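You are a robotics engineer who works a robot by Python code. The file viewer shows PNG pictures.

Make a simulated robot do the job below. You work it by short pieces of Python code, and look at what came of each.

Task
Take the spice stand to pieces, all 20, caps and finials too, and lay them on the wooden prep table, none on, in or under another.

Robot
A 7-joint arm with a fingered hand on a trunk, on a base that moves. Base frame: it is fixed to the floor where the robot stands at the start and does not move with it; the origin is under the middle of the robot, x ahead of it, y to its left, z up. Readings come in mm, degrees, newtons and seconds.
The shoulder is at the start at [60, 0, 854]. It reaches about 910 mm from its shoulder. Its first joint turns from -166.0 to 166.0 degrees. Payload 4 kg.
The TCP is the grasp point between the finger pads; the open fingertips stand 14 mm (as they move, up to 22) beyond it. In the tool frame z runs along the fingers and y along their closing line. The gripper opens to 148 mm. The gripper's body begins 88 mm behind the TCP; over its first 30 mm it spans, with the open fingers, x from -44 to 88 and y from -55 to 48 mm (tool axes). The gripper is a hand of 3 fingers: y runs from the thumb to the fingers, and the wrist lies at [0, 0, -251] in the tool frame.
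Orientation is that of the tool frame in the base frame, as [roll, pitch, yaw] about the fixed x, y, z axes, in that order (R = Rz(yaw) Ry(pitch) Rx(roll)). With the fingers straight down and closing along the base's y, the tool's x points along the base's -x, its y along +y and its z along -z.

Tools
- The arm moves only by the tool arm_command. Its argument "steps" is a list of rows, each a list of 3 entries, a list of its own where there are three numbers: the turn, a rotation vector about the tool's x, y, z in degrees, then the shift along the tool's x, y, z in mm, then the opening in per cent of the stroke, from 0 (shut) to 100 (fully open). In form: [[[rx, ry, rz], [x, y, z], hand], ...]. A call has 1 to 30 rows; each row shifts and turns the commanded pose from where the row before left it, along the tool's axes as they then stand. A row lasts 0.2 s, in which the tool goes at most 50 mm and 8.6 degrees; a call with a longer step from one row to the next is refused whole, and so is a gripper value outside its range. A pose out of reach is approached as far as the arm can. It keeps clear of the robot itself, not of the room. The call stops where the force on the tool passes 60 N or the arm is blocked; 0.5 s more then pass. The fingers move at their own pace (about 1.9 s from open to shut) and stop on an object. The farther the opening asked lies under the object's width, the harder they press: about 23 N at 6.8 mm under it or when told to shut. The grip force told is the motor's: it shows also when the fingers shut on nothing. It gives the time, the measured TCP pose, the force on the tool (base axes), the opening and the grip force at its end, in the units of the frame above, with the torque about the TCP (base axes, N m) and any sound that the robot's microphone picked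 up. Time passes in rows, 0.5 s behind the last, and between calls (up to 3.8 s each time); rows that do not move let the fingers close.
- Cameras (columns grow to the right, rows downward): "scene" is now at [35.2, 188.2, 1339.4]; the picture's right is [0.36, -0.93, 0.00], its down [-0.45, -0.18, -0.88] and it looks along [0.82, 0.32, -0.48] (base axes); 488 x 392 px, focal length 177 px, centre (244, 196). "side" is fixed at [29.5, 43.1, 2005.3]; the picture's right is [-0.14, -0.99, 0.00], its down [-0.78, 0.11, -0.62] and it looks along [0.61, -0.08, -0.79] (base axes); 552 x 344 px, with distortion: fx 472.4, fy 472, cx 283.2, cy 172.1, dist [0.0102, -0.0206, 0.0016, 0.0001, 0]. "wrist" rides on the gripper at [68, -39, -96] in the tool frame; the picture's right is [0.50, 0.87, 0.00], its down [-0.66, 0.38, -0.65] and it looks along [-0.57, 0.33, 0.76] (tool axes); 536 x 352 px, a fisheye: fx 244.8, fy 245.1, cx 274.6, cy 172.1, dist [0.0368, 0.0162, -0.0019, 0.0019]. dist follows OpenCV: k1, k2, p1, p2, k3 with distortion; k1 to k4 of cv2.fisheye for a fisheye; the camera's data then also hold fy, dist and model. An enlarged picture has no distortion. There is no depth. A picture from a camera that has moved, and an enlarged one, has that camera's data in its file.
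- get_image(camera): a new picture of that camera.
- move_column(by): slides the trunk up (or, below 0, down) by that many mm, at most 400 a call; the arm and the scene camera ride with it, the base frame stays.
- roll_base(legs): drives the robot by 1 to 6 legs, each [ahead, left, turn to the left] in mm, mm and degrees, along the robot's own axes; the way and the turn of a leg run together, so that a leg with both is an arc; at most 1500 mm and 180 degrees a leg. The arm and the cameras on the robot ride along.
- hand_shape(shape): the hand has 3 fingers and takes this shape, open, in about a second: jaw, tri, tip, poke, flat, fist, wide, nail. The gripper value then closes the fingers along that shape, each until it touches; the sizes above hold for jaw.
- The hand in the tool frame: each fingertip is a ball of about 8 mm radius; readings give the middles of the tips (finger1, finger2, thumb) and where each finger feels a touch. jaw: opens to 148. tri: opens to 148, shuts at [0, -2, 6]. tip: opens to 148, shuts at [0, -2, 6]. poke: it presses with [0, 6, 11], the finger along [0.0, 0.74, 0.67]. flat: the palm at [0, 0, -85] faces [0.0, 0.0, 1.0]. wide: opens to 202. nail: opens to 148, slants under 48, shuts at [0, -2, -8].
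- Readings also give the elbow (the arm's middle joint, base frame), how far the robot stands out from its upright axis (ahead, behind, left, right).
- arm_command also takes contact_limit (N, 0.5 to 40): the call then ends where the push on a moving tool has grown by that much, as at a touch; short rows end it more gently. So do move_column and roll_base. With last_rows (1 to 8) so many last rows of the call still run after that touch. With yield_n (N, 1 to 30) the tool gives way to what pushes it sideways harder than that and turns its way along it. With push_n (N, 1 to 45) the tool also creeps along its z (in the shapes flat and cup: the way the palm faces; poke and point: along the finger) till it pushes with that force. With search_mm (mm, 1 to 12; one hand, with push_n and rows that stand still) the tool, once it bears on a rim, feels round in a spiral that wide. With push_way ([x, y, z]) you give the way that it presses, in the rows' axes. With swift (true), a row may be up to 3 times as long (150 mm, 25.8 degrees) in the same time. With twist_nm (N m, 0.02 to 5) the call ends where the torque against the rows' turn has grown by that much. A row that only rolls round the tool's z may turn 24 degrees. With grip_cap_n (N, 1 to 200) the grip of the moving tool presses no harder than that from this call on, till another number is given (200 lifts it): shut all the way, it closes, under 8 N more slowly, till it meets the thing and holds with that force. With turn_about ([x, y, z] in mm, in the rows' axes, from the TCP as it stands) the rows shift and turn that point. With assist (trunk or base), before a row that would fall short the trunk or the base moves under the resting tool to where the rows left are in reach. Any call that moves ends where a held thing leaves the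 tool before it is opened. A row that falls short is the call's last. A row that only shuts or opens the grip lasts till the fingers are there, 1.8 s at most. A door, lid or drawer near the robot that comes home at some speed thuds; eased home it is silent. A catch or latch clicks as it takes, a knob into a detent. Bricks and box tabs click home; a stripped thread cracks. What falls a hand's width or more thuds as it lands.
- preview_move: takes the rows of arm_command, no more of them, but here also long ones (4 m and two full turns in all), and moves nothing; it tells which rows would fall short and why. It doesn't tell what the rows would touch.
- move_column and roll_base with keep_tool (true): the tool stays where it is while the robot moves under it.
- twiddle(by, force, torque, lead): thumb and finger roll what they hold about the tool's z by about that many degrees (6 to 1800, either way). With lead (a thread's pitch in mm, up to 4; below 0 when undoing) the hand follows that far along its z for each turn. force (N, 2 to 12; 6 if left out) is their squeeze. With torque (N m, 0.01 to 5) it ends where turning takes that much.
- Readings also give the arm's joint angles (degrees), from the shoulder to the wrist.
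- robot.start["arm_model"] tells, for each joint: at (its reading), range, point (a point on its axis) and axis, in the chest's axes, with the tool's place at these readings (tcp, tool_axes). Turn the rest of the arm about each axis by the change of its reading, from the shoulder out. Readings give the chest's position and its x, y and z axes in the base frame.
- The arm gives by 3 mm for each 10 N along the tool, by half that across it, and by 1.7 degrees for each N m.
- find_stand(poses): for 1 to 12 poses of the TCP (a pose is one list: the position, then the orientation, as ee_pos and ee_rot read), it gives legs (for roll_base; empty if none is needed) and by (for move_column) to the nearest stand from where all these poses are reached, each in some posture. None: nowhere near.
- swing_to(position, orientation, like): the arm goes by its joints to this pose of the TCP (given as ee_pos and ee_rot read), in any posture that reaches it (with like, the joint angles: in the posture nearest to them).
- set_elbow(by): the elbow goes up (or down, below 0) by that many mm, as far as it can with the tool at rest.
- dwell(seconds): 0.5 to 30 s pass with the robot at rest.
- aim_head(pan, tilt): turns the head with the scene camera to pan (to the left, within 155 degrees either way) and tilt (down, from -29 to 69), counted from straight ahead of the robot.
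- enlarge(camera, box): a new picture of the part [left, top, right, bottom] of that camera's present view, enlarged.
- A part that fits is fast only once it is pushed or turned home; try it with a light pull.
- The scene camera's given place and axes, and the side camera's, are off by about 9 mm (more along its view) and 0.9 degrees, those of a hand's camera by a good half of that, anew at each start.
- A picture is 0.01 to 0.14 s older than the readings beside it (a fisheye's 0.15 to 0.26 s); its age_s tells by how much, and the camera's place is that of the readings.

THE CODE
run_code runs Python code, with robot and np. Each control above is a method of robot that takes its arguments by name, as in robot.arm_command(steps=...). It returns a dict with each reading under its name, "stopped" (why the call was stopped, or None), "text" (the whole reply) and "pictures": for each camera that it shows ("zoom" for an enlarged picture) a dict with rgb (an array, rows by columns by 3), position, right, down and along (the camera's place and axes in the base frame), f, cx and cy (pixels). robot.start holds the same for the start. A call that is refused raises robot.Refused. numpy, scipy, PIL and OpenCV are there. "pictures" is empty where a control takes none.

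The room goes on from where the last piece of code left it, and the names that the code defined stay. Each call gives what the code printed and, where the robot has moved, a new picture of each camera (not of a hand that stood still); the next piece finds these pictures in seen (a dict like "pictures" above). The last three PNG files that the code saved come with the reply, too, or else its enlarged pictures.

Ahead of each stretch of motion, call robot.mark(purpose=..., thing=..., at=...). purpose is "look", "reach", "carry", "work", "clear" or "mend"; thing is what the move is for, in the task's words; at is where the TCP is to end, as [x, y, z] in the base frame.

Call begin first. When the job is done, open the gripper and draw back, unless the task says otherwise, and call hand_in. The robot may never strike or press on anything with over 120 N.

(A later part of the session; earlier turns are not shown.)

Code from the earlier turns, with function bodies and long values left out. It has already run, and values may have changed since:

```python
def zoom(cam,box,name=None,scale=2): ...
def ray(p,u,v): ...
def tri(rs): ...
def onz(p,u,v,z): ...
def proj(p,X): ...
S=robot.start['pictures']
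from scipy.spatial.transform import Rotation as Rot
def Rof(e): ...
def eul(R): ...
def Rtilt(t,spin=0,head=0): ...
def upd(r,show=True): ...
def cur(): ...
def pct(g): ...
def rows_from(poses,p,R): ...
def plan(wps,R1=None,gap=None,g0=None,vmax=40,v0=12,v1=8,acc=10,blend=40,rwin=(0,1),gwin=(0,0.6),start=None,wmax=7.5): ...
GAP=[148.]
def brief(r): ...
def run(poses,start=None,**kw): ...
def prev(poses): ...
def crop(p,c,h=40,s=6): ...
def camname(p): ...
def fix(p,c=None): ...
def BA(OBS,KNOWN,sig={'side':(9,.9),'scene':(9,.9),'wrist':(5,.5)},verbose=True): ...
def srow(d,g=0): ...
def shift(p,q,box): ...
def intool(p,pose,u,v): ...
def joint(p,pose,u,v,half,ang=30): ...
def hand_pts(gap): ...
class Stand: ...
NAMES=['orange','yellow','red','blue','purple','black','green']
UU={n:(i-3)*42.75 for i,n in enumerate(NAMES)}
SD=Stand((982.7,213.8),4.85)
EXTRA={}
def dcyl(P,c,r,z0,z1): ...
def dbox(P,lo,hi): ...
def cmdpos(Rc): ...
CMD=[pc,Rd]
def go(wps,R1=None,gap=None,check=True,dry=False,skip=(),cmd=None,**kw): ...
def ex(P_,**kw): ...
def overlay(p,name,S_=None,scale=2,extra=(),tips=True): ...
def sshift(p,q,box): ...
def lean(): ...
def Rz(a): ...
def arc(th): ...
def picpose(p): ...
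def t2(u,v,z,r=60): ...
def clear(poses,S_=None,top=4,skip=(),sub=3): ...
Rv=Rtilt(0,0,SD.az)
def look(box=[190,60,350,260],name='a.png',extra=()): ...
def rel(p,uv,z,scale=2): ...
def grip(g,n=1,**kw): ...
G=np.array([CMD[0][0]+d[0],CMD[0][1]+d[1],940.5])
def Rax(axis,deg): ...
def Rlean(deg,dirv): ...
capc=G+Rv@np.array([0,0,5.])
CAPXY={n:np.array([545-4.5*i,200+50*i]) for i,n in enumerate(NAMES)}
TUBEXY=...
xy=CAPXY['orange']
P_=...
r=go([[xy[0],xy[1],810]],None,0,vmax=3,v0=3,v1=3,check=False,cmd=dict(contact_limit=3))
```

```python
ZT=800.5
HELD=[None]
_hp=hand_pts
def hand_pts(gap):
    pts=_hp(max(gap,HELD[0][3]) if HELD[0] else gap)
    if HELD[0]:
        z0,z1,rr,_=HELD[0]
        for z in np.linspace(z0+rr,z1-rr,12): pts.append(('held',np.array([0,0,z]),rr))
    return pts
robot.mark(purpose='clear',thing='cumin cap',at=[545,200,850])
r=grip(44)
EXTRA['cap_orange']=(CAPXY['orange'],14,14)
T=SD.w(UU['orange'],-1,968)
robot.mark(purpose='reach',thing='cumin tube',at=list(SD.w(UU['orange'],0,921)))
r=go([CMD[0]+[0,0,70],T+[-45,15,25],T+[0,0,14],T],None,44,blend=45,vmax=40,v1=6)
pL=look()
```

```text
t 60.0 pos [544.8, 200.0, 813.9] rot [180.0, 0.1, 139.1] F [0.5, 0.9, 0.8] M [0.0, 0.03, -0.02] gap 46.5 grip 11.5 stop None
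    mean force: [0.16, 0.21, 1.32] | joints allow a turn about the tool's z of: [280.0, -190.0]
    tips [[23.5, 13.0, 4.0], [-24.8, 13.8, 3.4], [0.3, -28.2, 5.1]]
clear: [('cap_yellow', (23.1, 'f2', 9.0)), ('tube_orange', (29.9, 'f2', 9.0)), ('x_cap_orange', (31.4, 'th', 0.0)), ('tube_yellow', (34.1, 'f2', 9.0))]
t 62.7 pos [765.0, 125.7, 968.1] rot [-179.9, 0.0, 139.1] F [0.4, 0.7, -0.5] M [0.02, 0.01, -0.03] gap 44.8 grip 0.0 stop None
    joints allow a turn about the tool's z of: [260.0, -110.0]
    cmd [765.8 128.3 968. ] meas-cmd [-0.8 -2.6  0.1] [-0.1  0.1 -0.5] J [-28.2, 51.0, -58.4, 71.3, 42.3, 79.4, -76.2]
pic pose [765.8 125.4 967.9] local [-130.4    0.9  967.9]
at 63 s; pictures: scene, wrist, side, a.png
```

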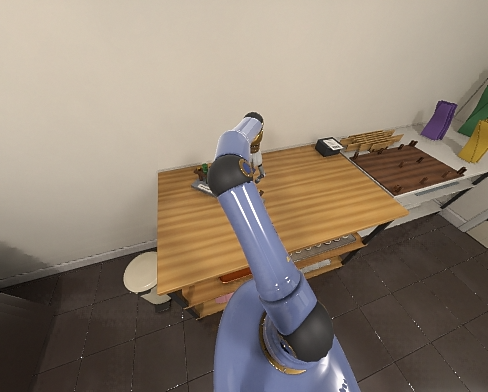

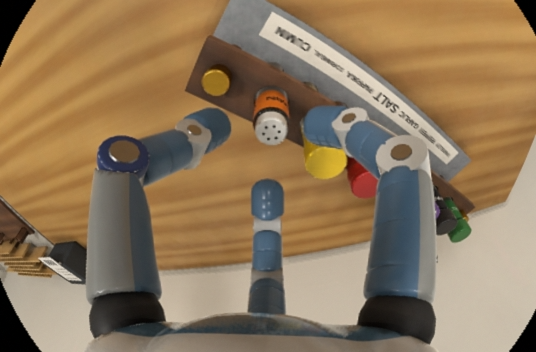

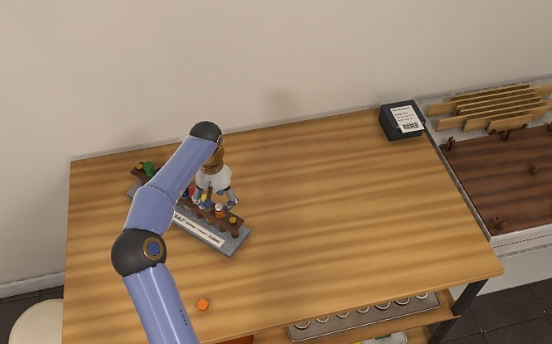

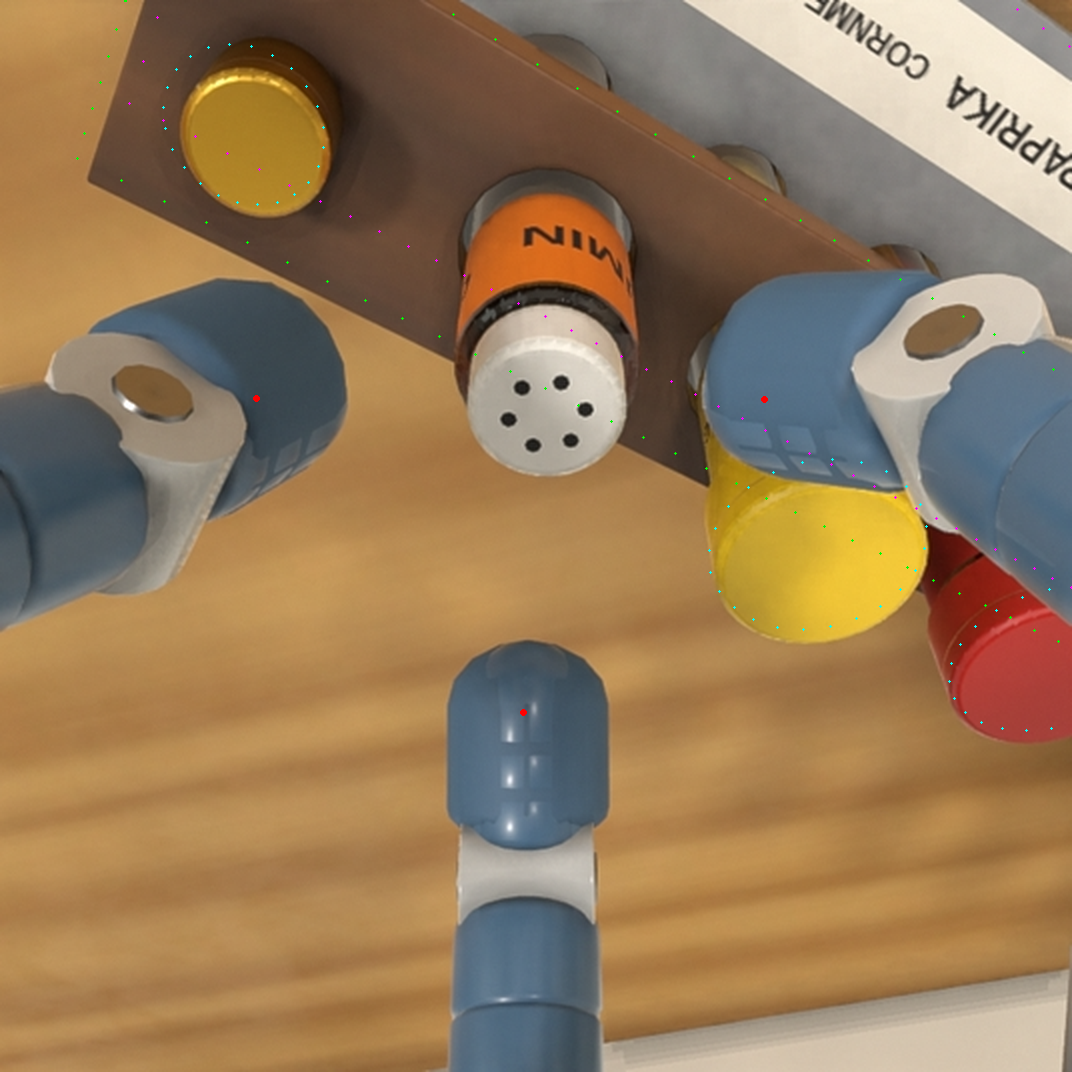

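```python
d=rel(pL,(547,414),936.5)
G=np.array([CMD[0][0]+d[0],CMD[0][1]+d[1],922])
r=go([G+[0,0,26],G],None,44,vmax=16,v0=8,v1=6,blend=10,check=False)
r=grip(0,grip_cap_n=12)
print(SD.l(cur()[0]))
robot.mark(purpose='carry',thing='cumin tube',at=[705,460,914])
SD.off.add('tube_orange')
r=go([G+[0,0,110]],None,0,vmax=22,v0=6,v1=12,acc=5,check=False)
pT1=zoom('wrist',[205,20,335,210],'a.png')
zs=zoom('side',[170,160,270,245],'b.png')
zc=zoom('scene',[210,150,290,220],'c.png')
```

```text
thing [769.1 128.2 936.5] [-126.2    1.6  936.5] rel [  3.2   2.7 -31.4]
t 63.9 pos [769.6, 130.0, 921.6] rot [-179.9, 0.0, 139.1] F [1.1, 0.2, -0.6] M [-0.03, 0.03, 0.01] gap 44.8 grip 0.0 stop None
    joints allow a turn about the tool's z of: [260.0, -150.0]
    cmd [769. 131. 922.] meas-cmd [ 0.6 -1.  -0.4] [-0.1  0.1 -0.5] J [-28.5, 54.4, -56.9, 74.0, 45.0, 74.5, -77.5]
t 65.4 pos [769.6, 130.0, 921.7] rot [-179.9, 0.1, 139.1] F [-0.2, -0.3, 0.3] M [0.0, -0.03, -0.01] gap 22.1 grip 8.6 stop None
    mean force: [-0.18, -0.07, -0.09] | touch: [[11.8, 5.8, 5.8], [-9.7, 5.4, 4.7], [1.5, -13.2, 6.5]] | joints allow a turn about the tool's z of: [260.0, -150.0]
    tips [[17.0, 9.8, 5.1], [-14.0, 7.8, 4.2], [0.7, -19.8, 6.3]]
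[-124.5    0.8  921.7]
t 67.3 pos [769.5, 129.0, 1031.0] rot [-179.9, 0.1, 139.1] F [0.1, 1.0, -1.8] M [-0.03, -0.01, 0.03] gap 22.0 grip 12.0 stop None
    touch: [[12.1, 6.2, 5.3], [-8.5, 4.3, 4.9], [0.0, -12.6, 4.3]] | joints allow a turn about the tool's z of: [250.0, -110.0]
    cmd [ 769.  131. 1032.] meas-cmd [ 0.5 -2.  -1. ] [-0.1 -0.  -0.5] J [-26.1, 48.8, -59.7, 61.9, 40.6, 88.5, -72.8]
at 67 s; pictures: scene, wrist, side, a.png, b.png, c.png
```

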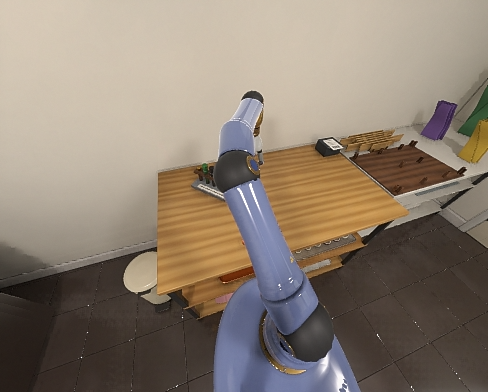

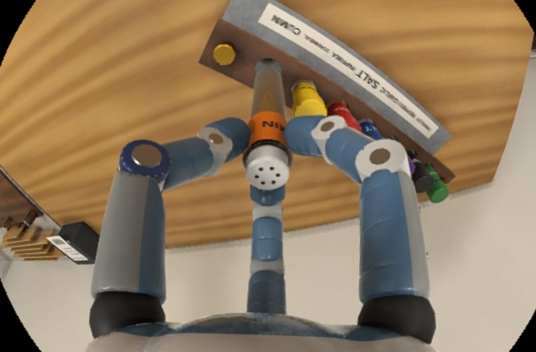

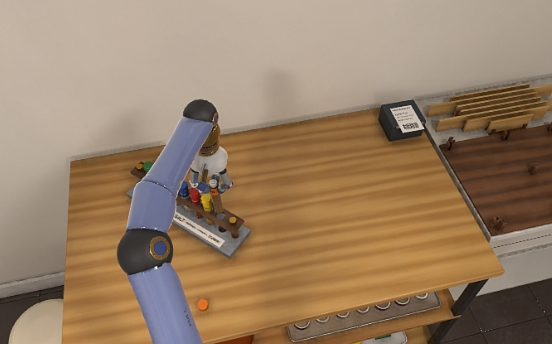

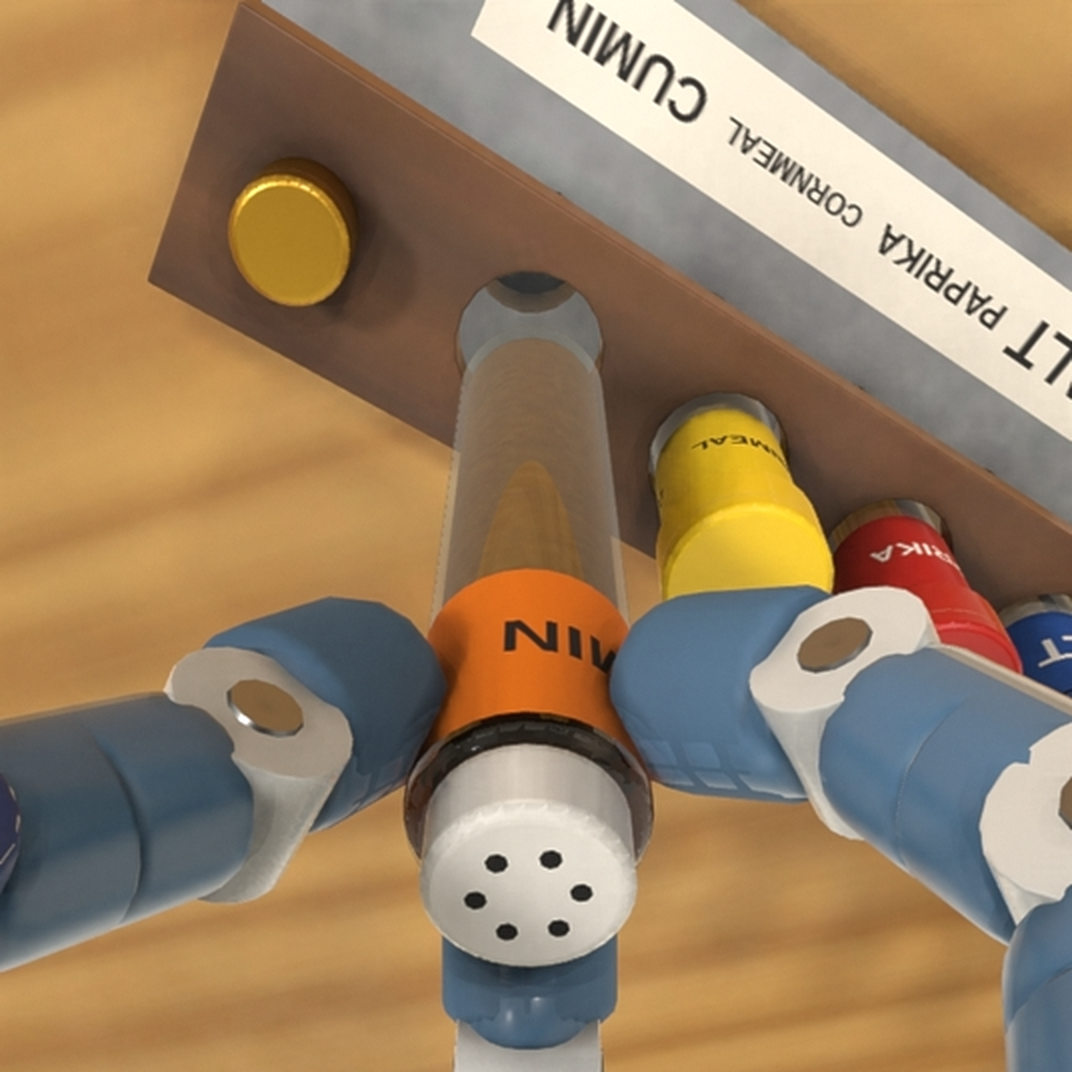

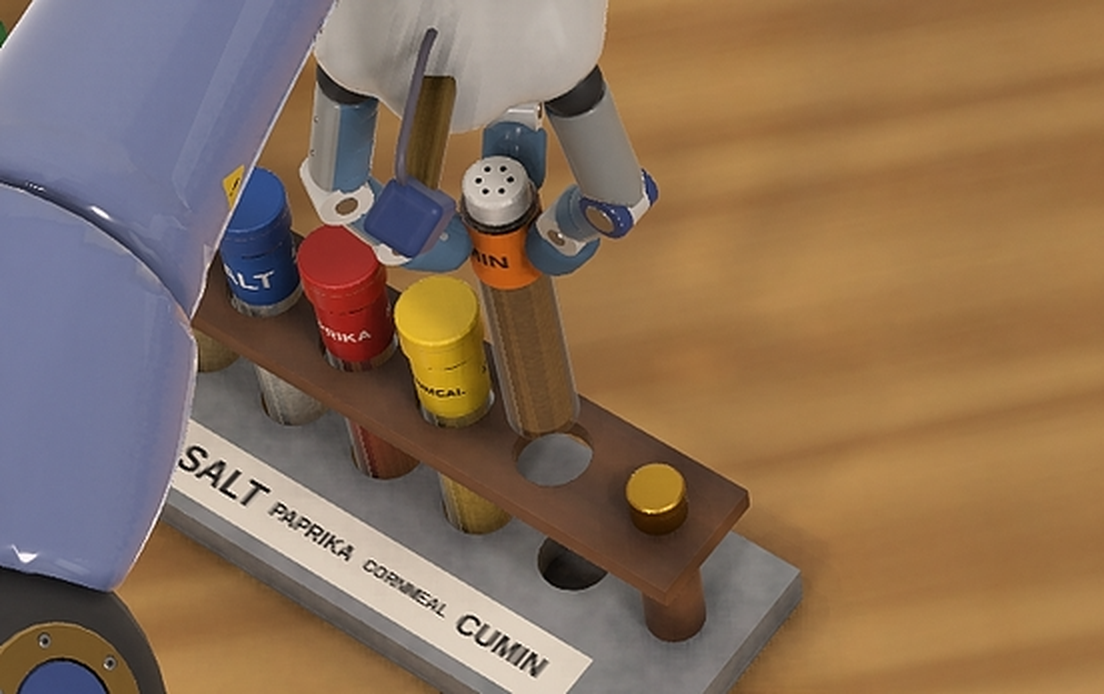

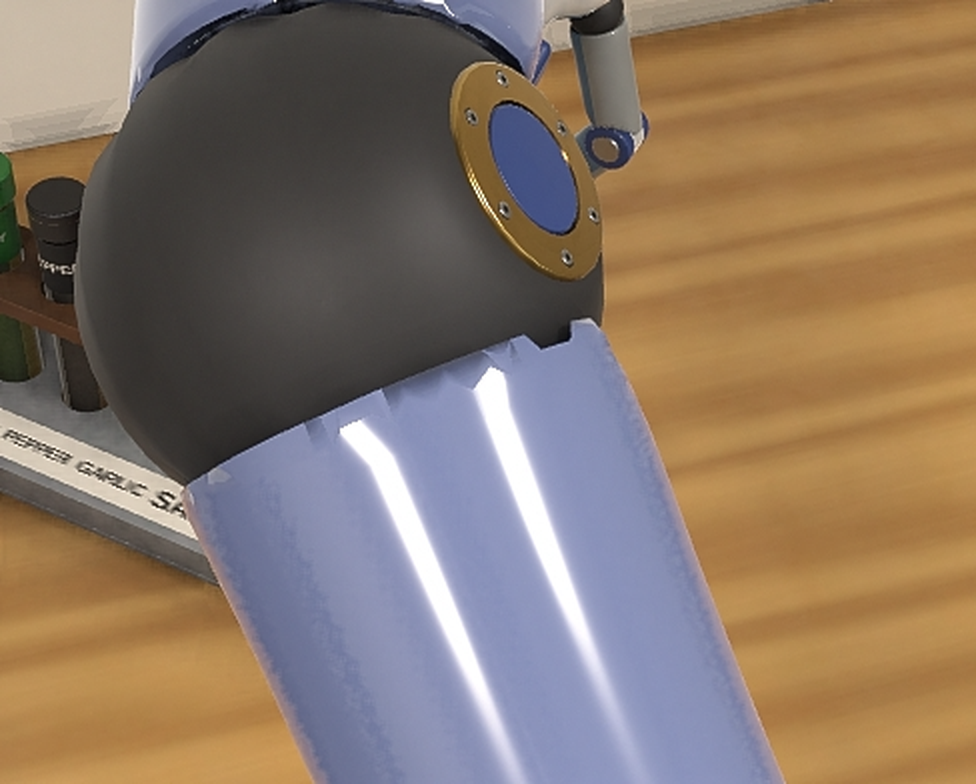

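```python
HELD[0]=(-15,116,12,22)
xy=TUBEXY['orange']
P_=go([CMD[0]-70*SD.ev+[0,0,8],[xy[0],xy[1]-10,985],[xy[0],xy[1],950],[xy[0],xy[1],926]],None,0,blend=45,vmax=40,v1=6,dry=True)
r=ex(P_)
r=go([[xy[0],xy[1],905]],None,0,vmax=3,v0=3,v1=3,check=False,cmd=dict(contact_limit=2.5))
pT1=zoom('wrist',[205,20,335,210],'a.png')
c=proj(fix(S['side']),[xy[0],xy[1],860]); zs=zoom('side',[int(c[0]-50),int(c[1]-40),int(c[0]+50),int(c[1]+40)],'b.png')
```

```text
clear: [('table', (9.5, 'held', 11.0)), ('cap_yellow', (29.7, 'held', 0.0)), ('tube_yellow', (31.4, 'held', 0.0)), ('rail', (33.1, 'held', 0.0))]
13 every row is in reach
t 70.3 pos [706.9, 459.9, 926.1] rot [-179.9, 0.0, 139.1] F [0.1, 0.8, -0.5] M [0.01, 0.02, 0.01] gap 21.4 grip 8.1 stop None
    touch: [[12.4, 6.3, 4.8], [-9.6, 5.5, 6.1], [0.6, -13.1, 6.2]] | joints allow a turn about the tool's z of: [220.0, -150.0]
    cmd [705. 460. 926.] meas-cmd [ 1.9 -0.1  0.1] [-0.1  0.1 -0.5] J [-58.5, 58.3, -56.5, 64.2, 46.3, 78.8, -40.7]
t 72.0 pos [707.1, 458.7, 917.0] rot [-179.9, 0.1, 139.1] F [-0.5, 0.3, -1.1] M [0.0, 0.0, 0.0] gap 22.3 grip 9.8 stop stopped in row 6: the force on the tool changed by as much as was asked; the commanded pose now lies on the row's line, as far along as the tool got
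    touch: [[11.8, 5.6, 5.4], [-9.8, 4.5, 5.3], [0.8, -13.1, 4.5]] | joints allow a turn about the tool's z of: [220.0, -170.0] | stopped in row 6: the force on the tool changed by as much as was asked; the commanded pose now lies on the row's line, as far along as the tool got
    cmd [706.3 458.9 915.9] meas-cmd [ 0.8 -0.2  1.1] [-0.1 -0.  -0.5] J [-58.5, 58.7, -55.9, 65.2, 46.4, 77.4, -41.1]
at 72 s; pictures: scene, wrist, side, a.png, b.png
```

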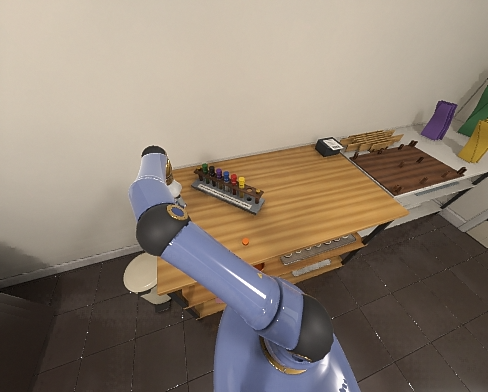

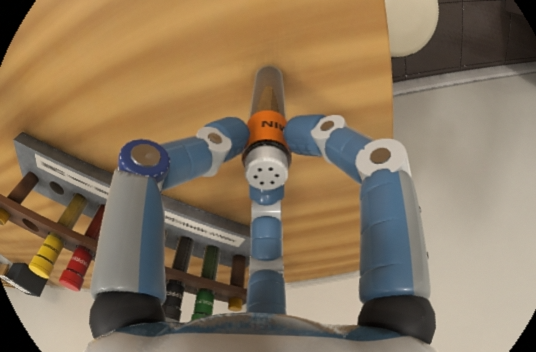

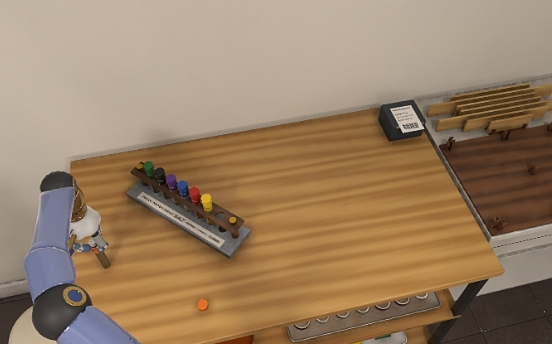

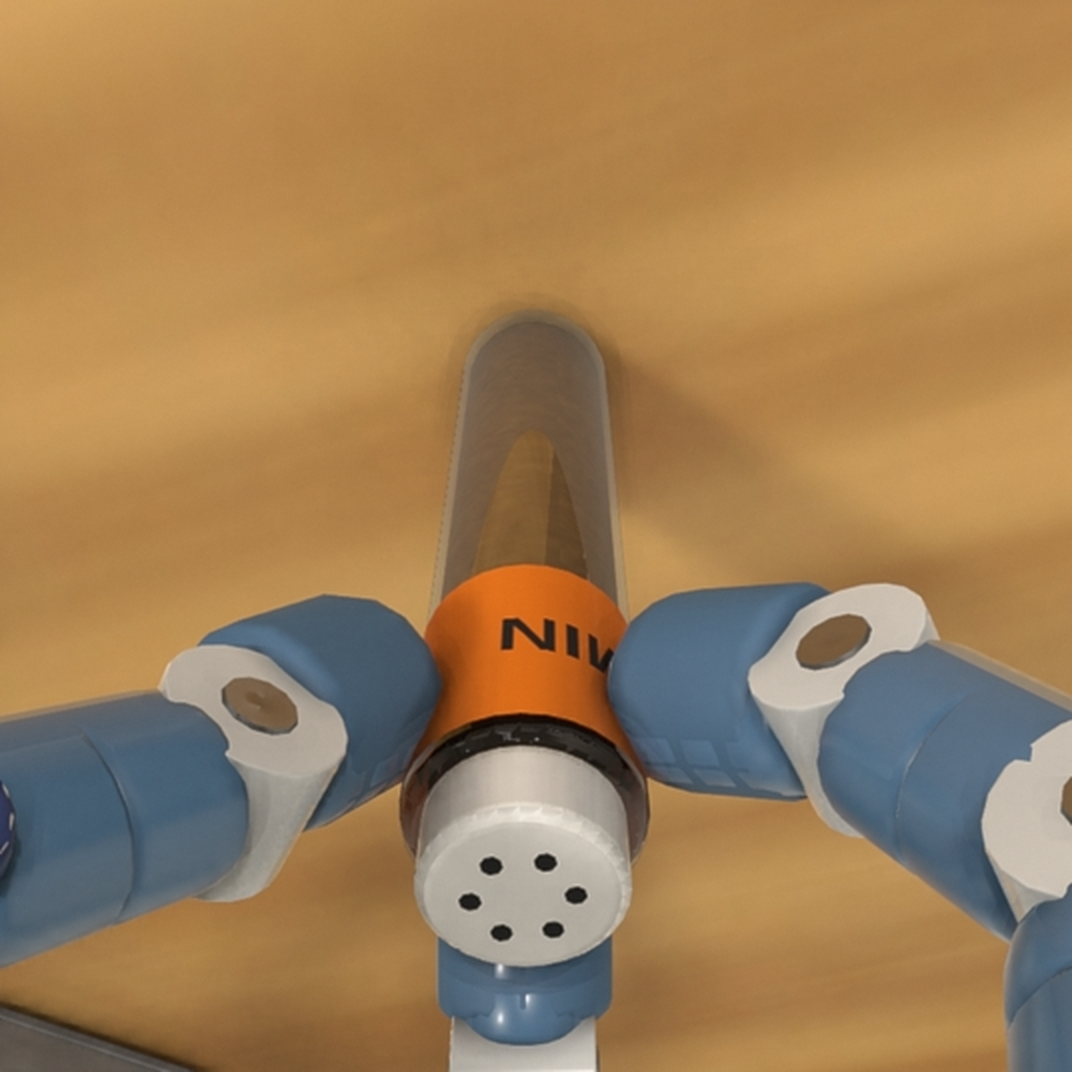

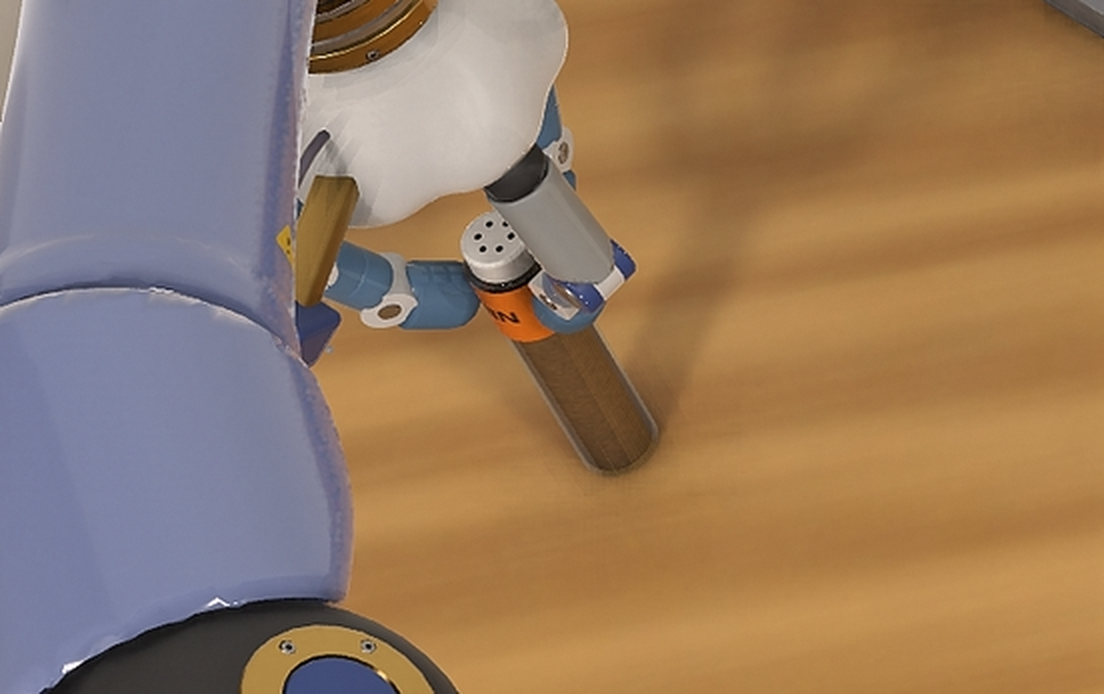

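```python
top,e=tri([ray(fix(pT1),523/2,897/2),ray(fix(zs),494/2,236/2)]); print(top,e)
P,R=picpose(pT1); print(P)
b=onz(fix(pT1),535/2,311/2,ZT); cdir=(b-fix(pT1)['position']); cdir[2]=0; cdir/=np.linalg.norm(cdir); print('bottom wrist',b+11.8*cdir)
b2=onz(fix(zs),630/2,470/2,ZT); cdir=(b2-fix(zs)['position']); cdir[2]=0; cdir/=np.linalg.norm(cdir); print('bottom side',b2+11.8*cdir)
for z in (928,931,934): print(z,onz(fix(pT1),523/2,897/2,z),onz(fix(zs),494/2,236/2,z))
```

```text
[707.5 459.7 926.3] [0.6, 0.6]
[707.1 459.  915.3]
bottom wrist [702.  460.3 800.5]
bottom side [701.8 460.1 800.5]
928 [706.8 460.1 928. ] [705.8 458.7 928. ]
931 [704.2 460.7 931. ] [703.9 457.6 931. ]
934 [701.6 461.4 934. ] [702.  456.4 934. ]
at 72 s; pictures: none, as the robot has not moved
```

```python
def release(gs=(30,44)):
    r=robot.arm_command(steps=[[[0,0,0],[0,0,0],pct(g)] for g in gs]); upd(r,False); brief(r); GAP[0]=gs[-1]; HELD[0]=None; return r
robot.mark(purpose='clear',thing='cumin tube',at=[706,459,975])
r=release()
EXTRA['tube_orange']=((702,460),12,130)
T=SD.w(UU['yellow'],0,972)
robot.mark(purpose='reach',thing='cornmeal cap',at=list(SD.w(UU['yellow'],0,942)))
r=go([CMD[0]+[0,0,75],T+[-12,25,26],T+[0,0,12],T],None,44,blend=30,vmax=40,v0=8,v1=6)
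pL=look()
c=proj(fix(S['side']),[702,460,860]); zs=zoom('side',[int(c[0]-50),int(c[1]-40),int(c[0]+50),int(c[1]+40)],'b.png')
```

```text
t 73.5 pos [707.1, 458.6, 917.3] rot [-179.9, 0.1, 139.1] F [0.5, 0.5, 1.4] M [0.02, -0.02, 0.0] gap 44.2 grip 0.1 stop None
    mean force: [-0.16, 0.03, 0.1] | joints allow a turn about the tool's z of: [220.0, -170.0]
clear: [('x_tube_orange', (12.4, 'f1', 0.0)), ('cap_yellow', (21.3, 'f2', 11.0)), ('cap_red', (26.3, 'f2', 11.0)), ('tube_yellow', (33.8, 'f2', 11.0))]
t 76.5 pos [791.6, 159.6, 973.4] rot [-179.9, 0.0, 139.1] F [0.0, 0.0, 0.3] M [0.01, 0.03, 0.04] gap 44.2 grip 0.1 stop None
    joints allow a turn about the tool's z of: [250.0, -110.0]
    cmd [794.3 160.2 972. ] meas-cmd [-2.7 -0.6  1.4] [-0.1  0.1 -0.5] J [-26.7, 54.5, -56.3, 61.0, 43.0, 83.4, -69.7]
pic pose [792.4 160.4 972. ] local [-86.6  -1.5 972. ]
at 77 s; pictures: scene, wrist, side, a.png, b.png
```

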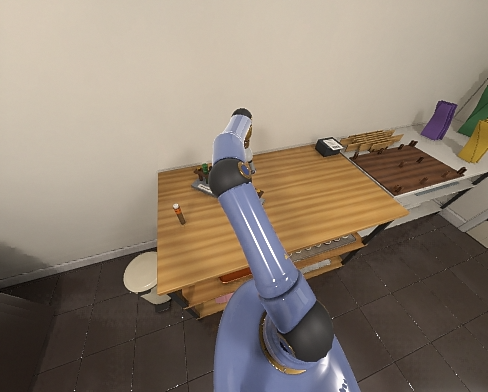

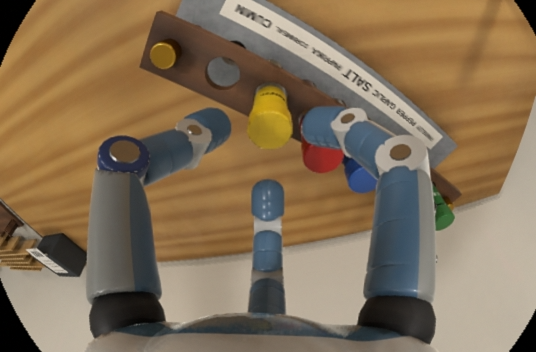

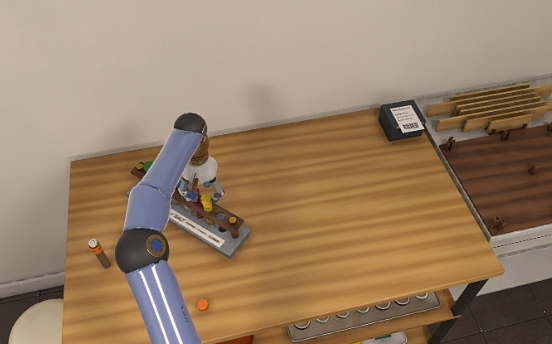

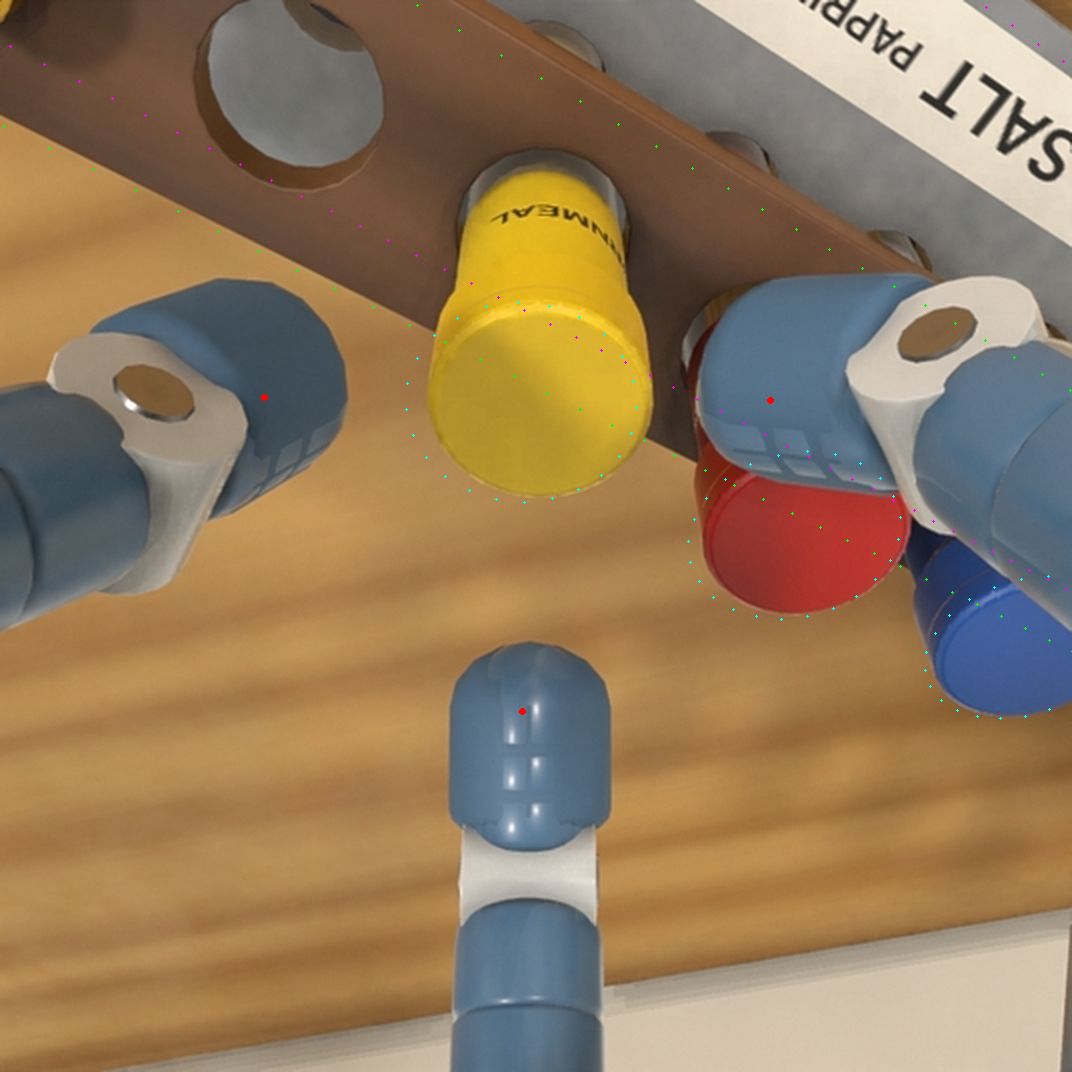

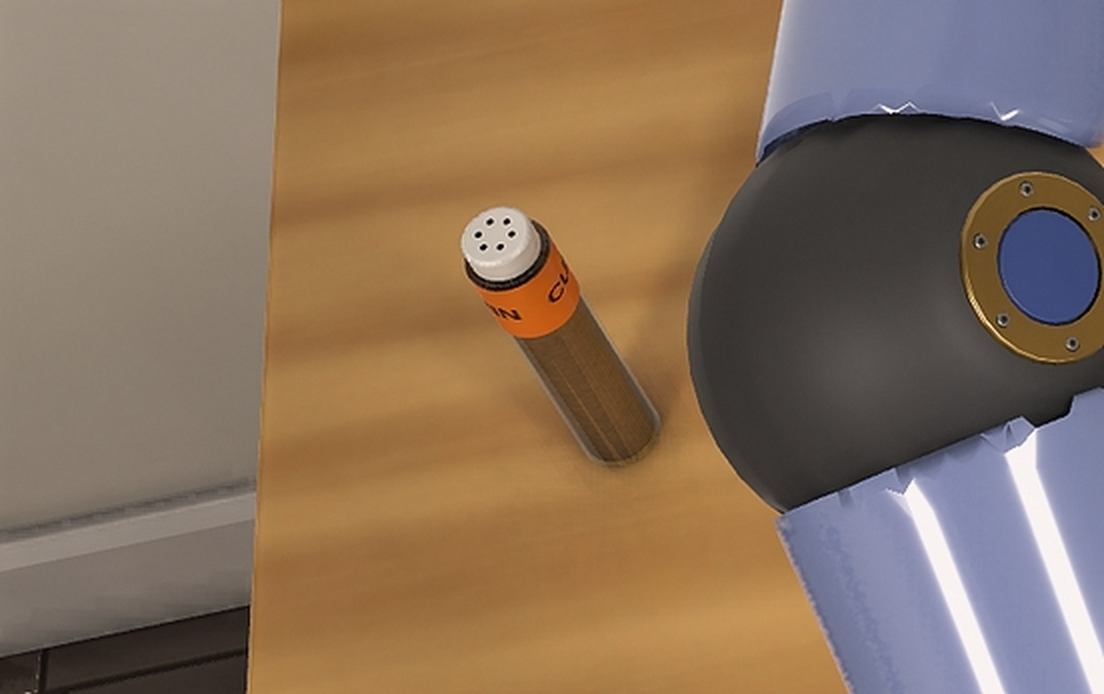

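```python
def descend(d,z,g=44):
    G=np.array([CMD[0][0]+d[0],CMD[0][1]+d[1],z]); h=CMD[0][2]-z
    go([G+[0,0,h*0.55],G],None,g,vmax=16,v0=8,v1=6,blend=10,check=False); return G
def pry(G,dirv,angs=(0,0,2.5,5,7.5,10,12)):
    R0=CMD[1].copy(); c=G+R0@np.array([0,0,5.]); P_=[]
    for a in angs:
        R_=Rlean(a,dirv)@R0; P_.append((c-R_@np.array([0,0,5.]),R_,0))
    r=ex(P_); popped='pop' in r['text']
    return popped,R0,c
def unpry(R0,c,dirv):
    P_=[]
    for a,dz in ((10,2),(7,5),(4,9),(1,16),(0,26)):
        R_=Rlean(a,dirv)@R0; P_.append((c+[0,0,dz]-R_@np.array([0,0,5.]),R_,0))
    return ex(P_,grip_cap_n=12)
d=rel(pL,(540,398),941)
G=descend(d,942)
robot.mark(purpose='work',thing='cornmeal cap',at=list(G+[0,0,26]))
r=grip(0,grip_cap_n=200)
ok,R0,c=pry(G,-SD.ev)
if ok: unpry(R0,c,-SD.ev)
pT1=zoom('wrist',[205,50,335,210],'a.png')
```

```text
thing [792.9 162.9 941. ] [-84.4  -2.8 941. ] rel [  0.5   2.5 -31. ]
t 77.5 pos [793.7, 162.1, 941.9] rot [-179.9, 0.0, 139.1] F [-0.2, 0.2, -0.5] M [0.0, 0.02, -0.02] gap 44.2 grip 0.0 stop None
    joints allow a turn about the tool's z of: [250.0, -110.0]
    cmd [794.8 162.7 942. ] meas-cmd [-1.1 -0.6 -0.1] [-0.1  0.1 -0.5] J [-27.1, 56.1, -54.8, 63.4, 43.6, 79.7, -70.2]
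t 78.8 pos [793.8, 161.9, 941.9] rot [-179.9, 0.1, 139.1] F [0.3, 0.0, 0.6] M [0.0, -0.01, -0.02] gap 23.8 grip 16.4 stop None
    mean force: [-0.07, -0.01, 0.12] | touch: [[10.0, 8.3, 4.7], [-13.6, 6.7, 4.9], [1.0, -13.9, 5.2]] | joints allow a turn about the tool's z of: [250.0, -110.0]
    tips [[15.3, 10.4, 4.7], [-17.5, 9.6, 6.1], [-0.2, -18.7, 4.5]]
t 80.9 pos [793.3, 163.2, 942.2] rot [180.0, 11.7, 139.3] F [-0.5, 1.2, -0.5] M [0.11, 0.16, 0.02] gap 24.4 grip 16.0 stop None
    touch: [[11.3, 6.9, 5.4], [-14.2, 7.9, 5.2], [0.7, -14.4, 4.9]] | joints allow a turn about the tool's z of: [250.0, -150.0]
    cmd [794.  163.4 941.9] meas-cmd [-0.7 -0.2  0.3] [ 0.2  0.2 -0.3] J [-38.3, 53.4, -61.1, 77.0, 42.7, 64.8, -71.4]
at 81 s; pictures: scene, wrist, side, a.png
```

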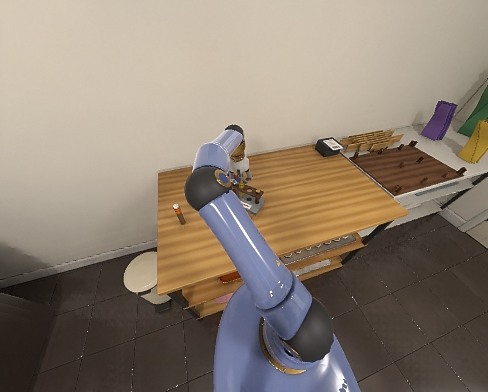

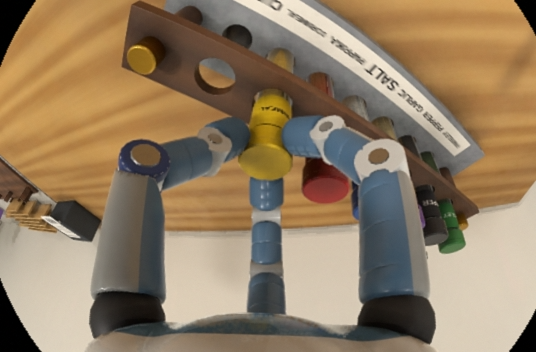

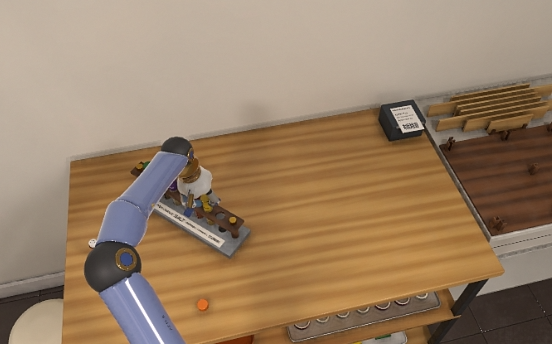

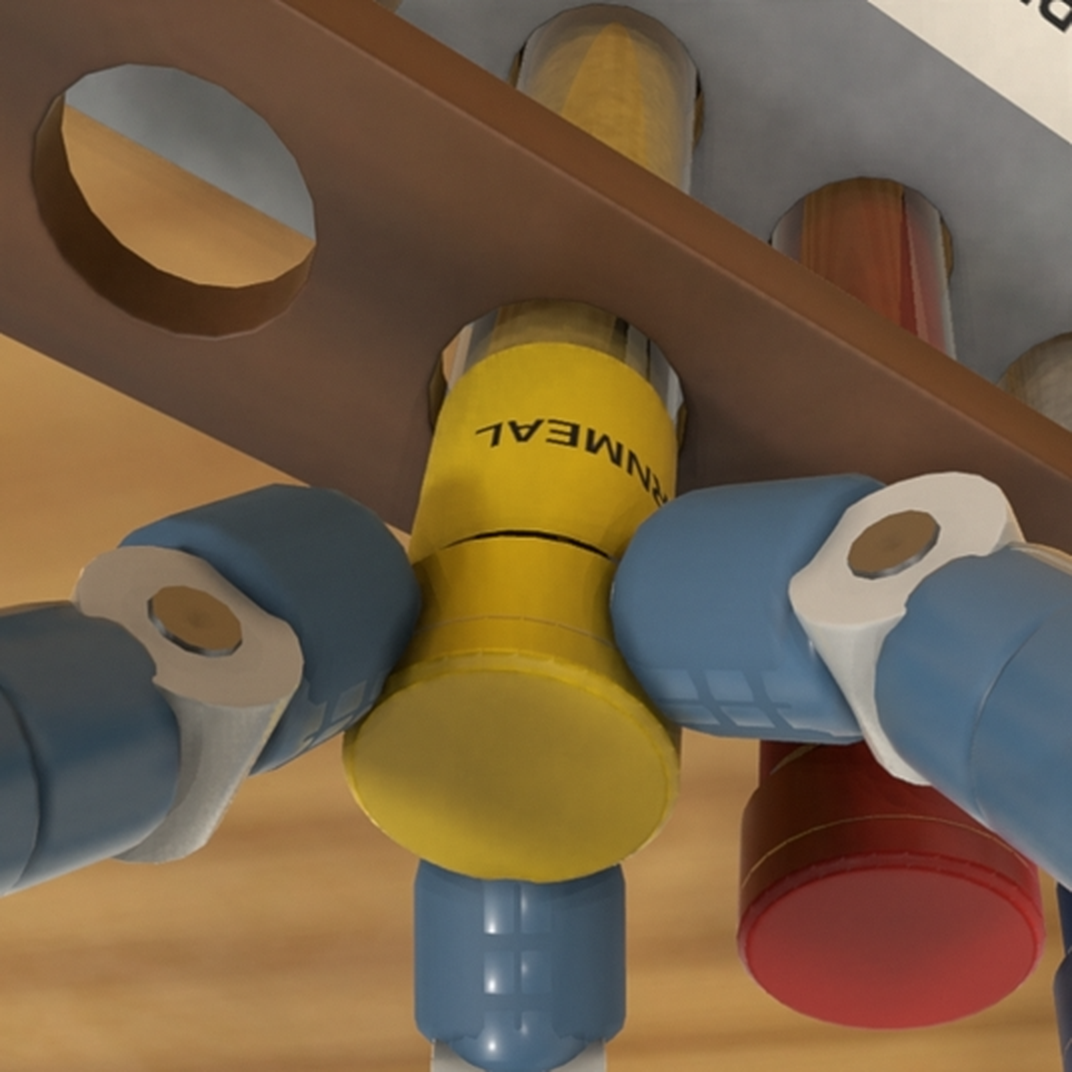

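```python
r=grip(0,n=2,grip_cap_n=30)
if 'pop' not in r['text']:
    P_=[]
    for a,dz in ((13.5,-0.7),(15,-1.4),(16.5,-2)):
        R_=Rlean(a,-SD.ev)@R0; P_.append((c+[0,0,dz]-R_@np.array([0,0,5.]),R_,0))
    r=ex(P_)
pT1=zoom('wrist',[205,50,335,210],'a.png')
```

```text
t 81.5 pos [793.4, 163.2, 942.2] rot [179.9, 11.7, 139.3] F [-1.8, 1.1, 0.2] M [0.11, 0.14, 0.01] gap 24.4 grip 16.5 stop None
    mean force: [-0.7, 1.21, -0.19] | touch: [[10.7, 7.1, 4.9], [-14.2, 7.9, 5.2], [-0.4, -13.4, 5.8]] | joints allow a turn about the tool's z of: [250.0, -150.0]
    tips [[15.8, 9.6, 3.9], [-17.5, 9.6, 6.1], [-0.4, -17.8, 5.1]]
t 82.7 pos [791.4, 163.9, 940.8] rot [179.8, 16.0, 139.3] F [-1.5, 1.1, 2.7] M [0.18, 0.18, 0.01] gap 24.4 grip 22.6 stop None
    touch: [[12.6, 6.9, 5.1], [-14.5, 7.8, 5.6], [-0.1, -13.0, 4.3]] | joints allow a turn about the tool's z of: [250.0, -150.0]
    cmd [793.7 163.6 939.8] meas-cmd [-2.3  0.3  1. ] [ 0.5  0.3 -0.3] J [-42.4, 52.7, -62.7, 81.9, 42.2, 58.7, -71.2]
at 83 s; pictures: scene, wrist, side, a.png
```

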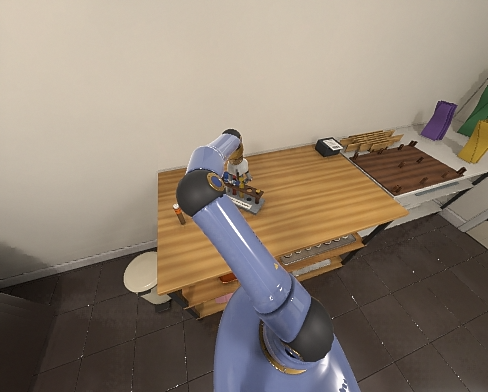

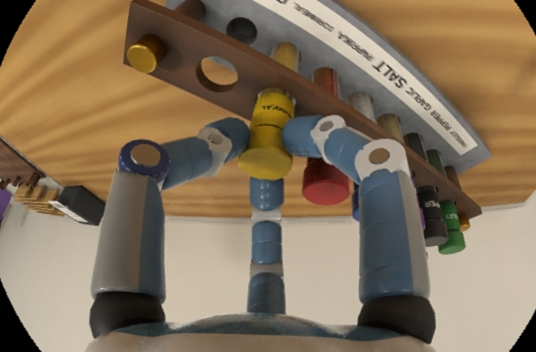

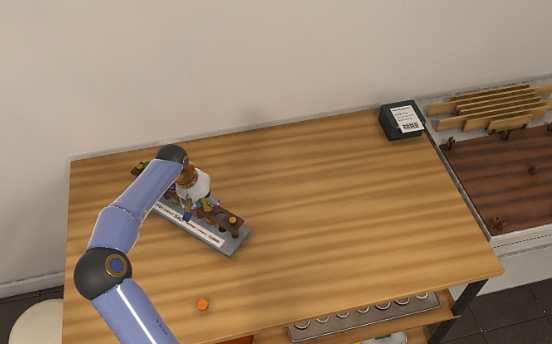

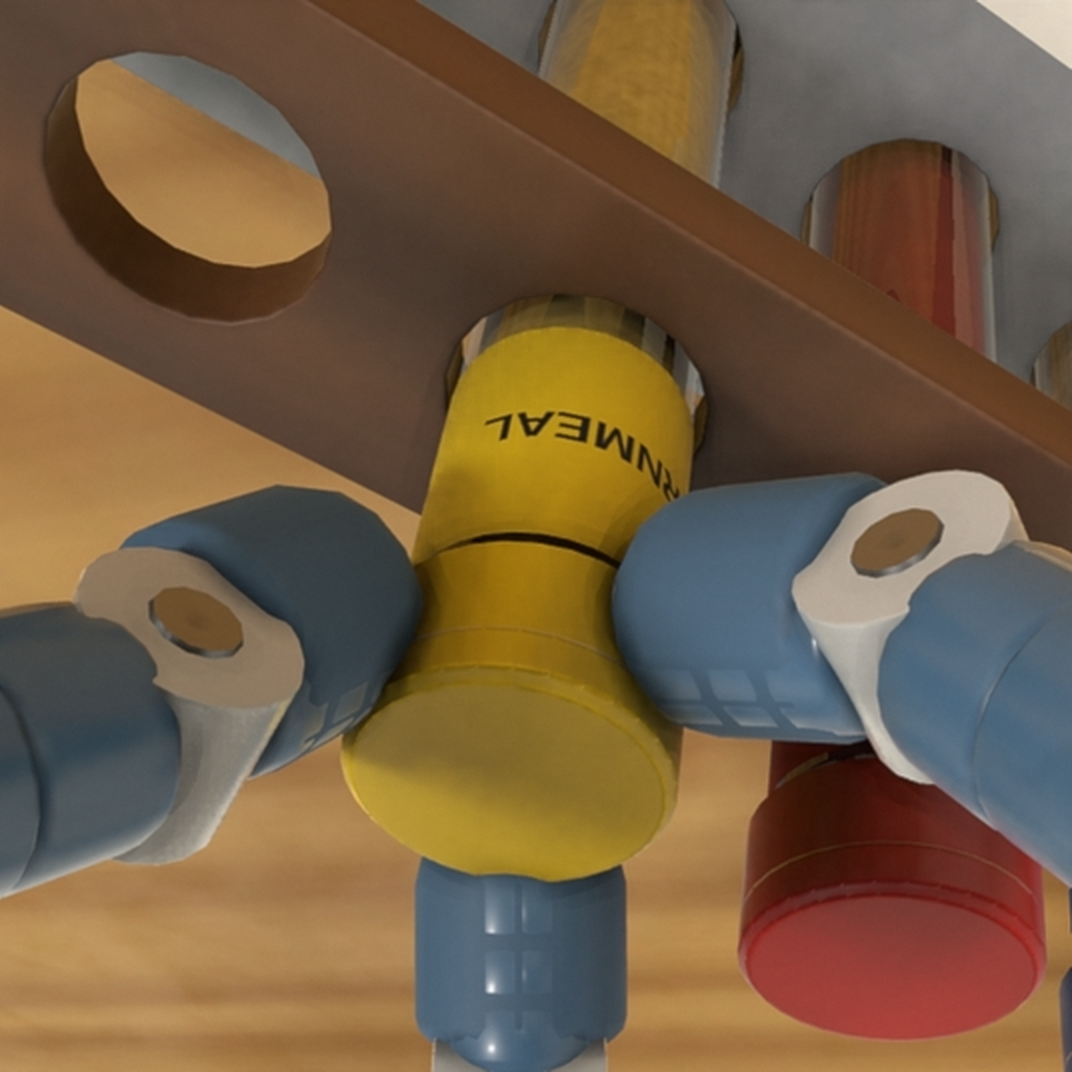

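```python
R_=Rlean(16.5,-SD.ev)@R0
P_=[(c+[0,0,dz]-R_@np.array([0,0,5.]),R_,0) for dz in (0,2,4)]
r=ex(P_)
pT1=zoom('wrist',[205,50,335,210],'a.png')
```

```text
t 83.8 pos [792.5, 163.2, 945.3] rot [179.8, 16.0, 139.3] F [-2.0, 1.9, -1.1] M [0.2, 0.23, 0.03] gap 24.9 grip 22.7 stop None
    touch: [[11.8, 6.1, 5.2], [-13.7, 7.0, 5.0], [-0.1, -13.3, 4.4]] | joints allow a turn about the tool's z of: [250.0, -150.0]
    cmd [793.7 163.6 945.8] meas-cmd [-1.2 -0.4 -0.5] [ 0.5  0.3 -0.3] J [-42.2, 52.3, -62.8, 81.2, 41.7, 59.4, -71.0]
at 84 s; pictures: scene, wrist, side, a.png
```

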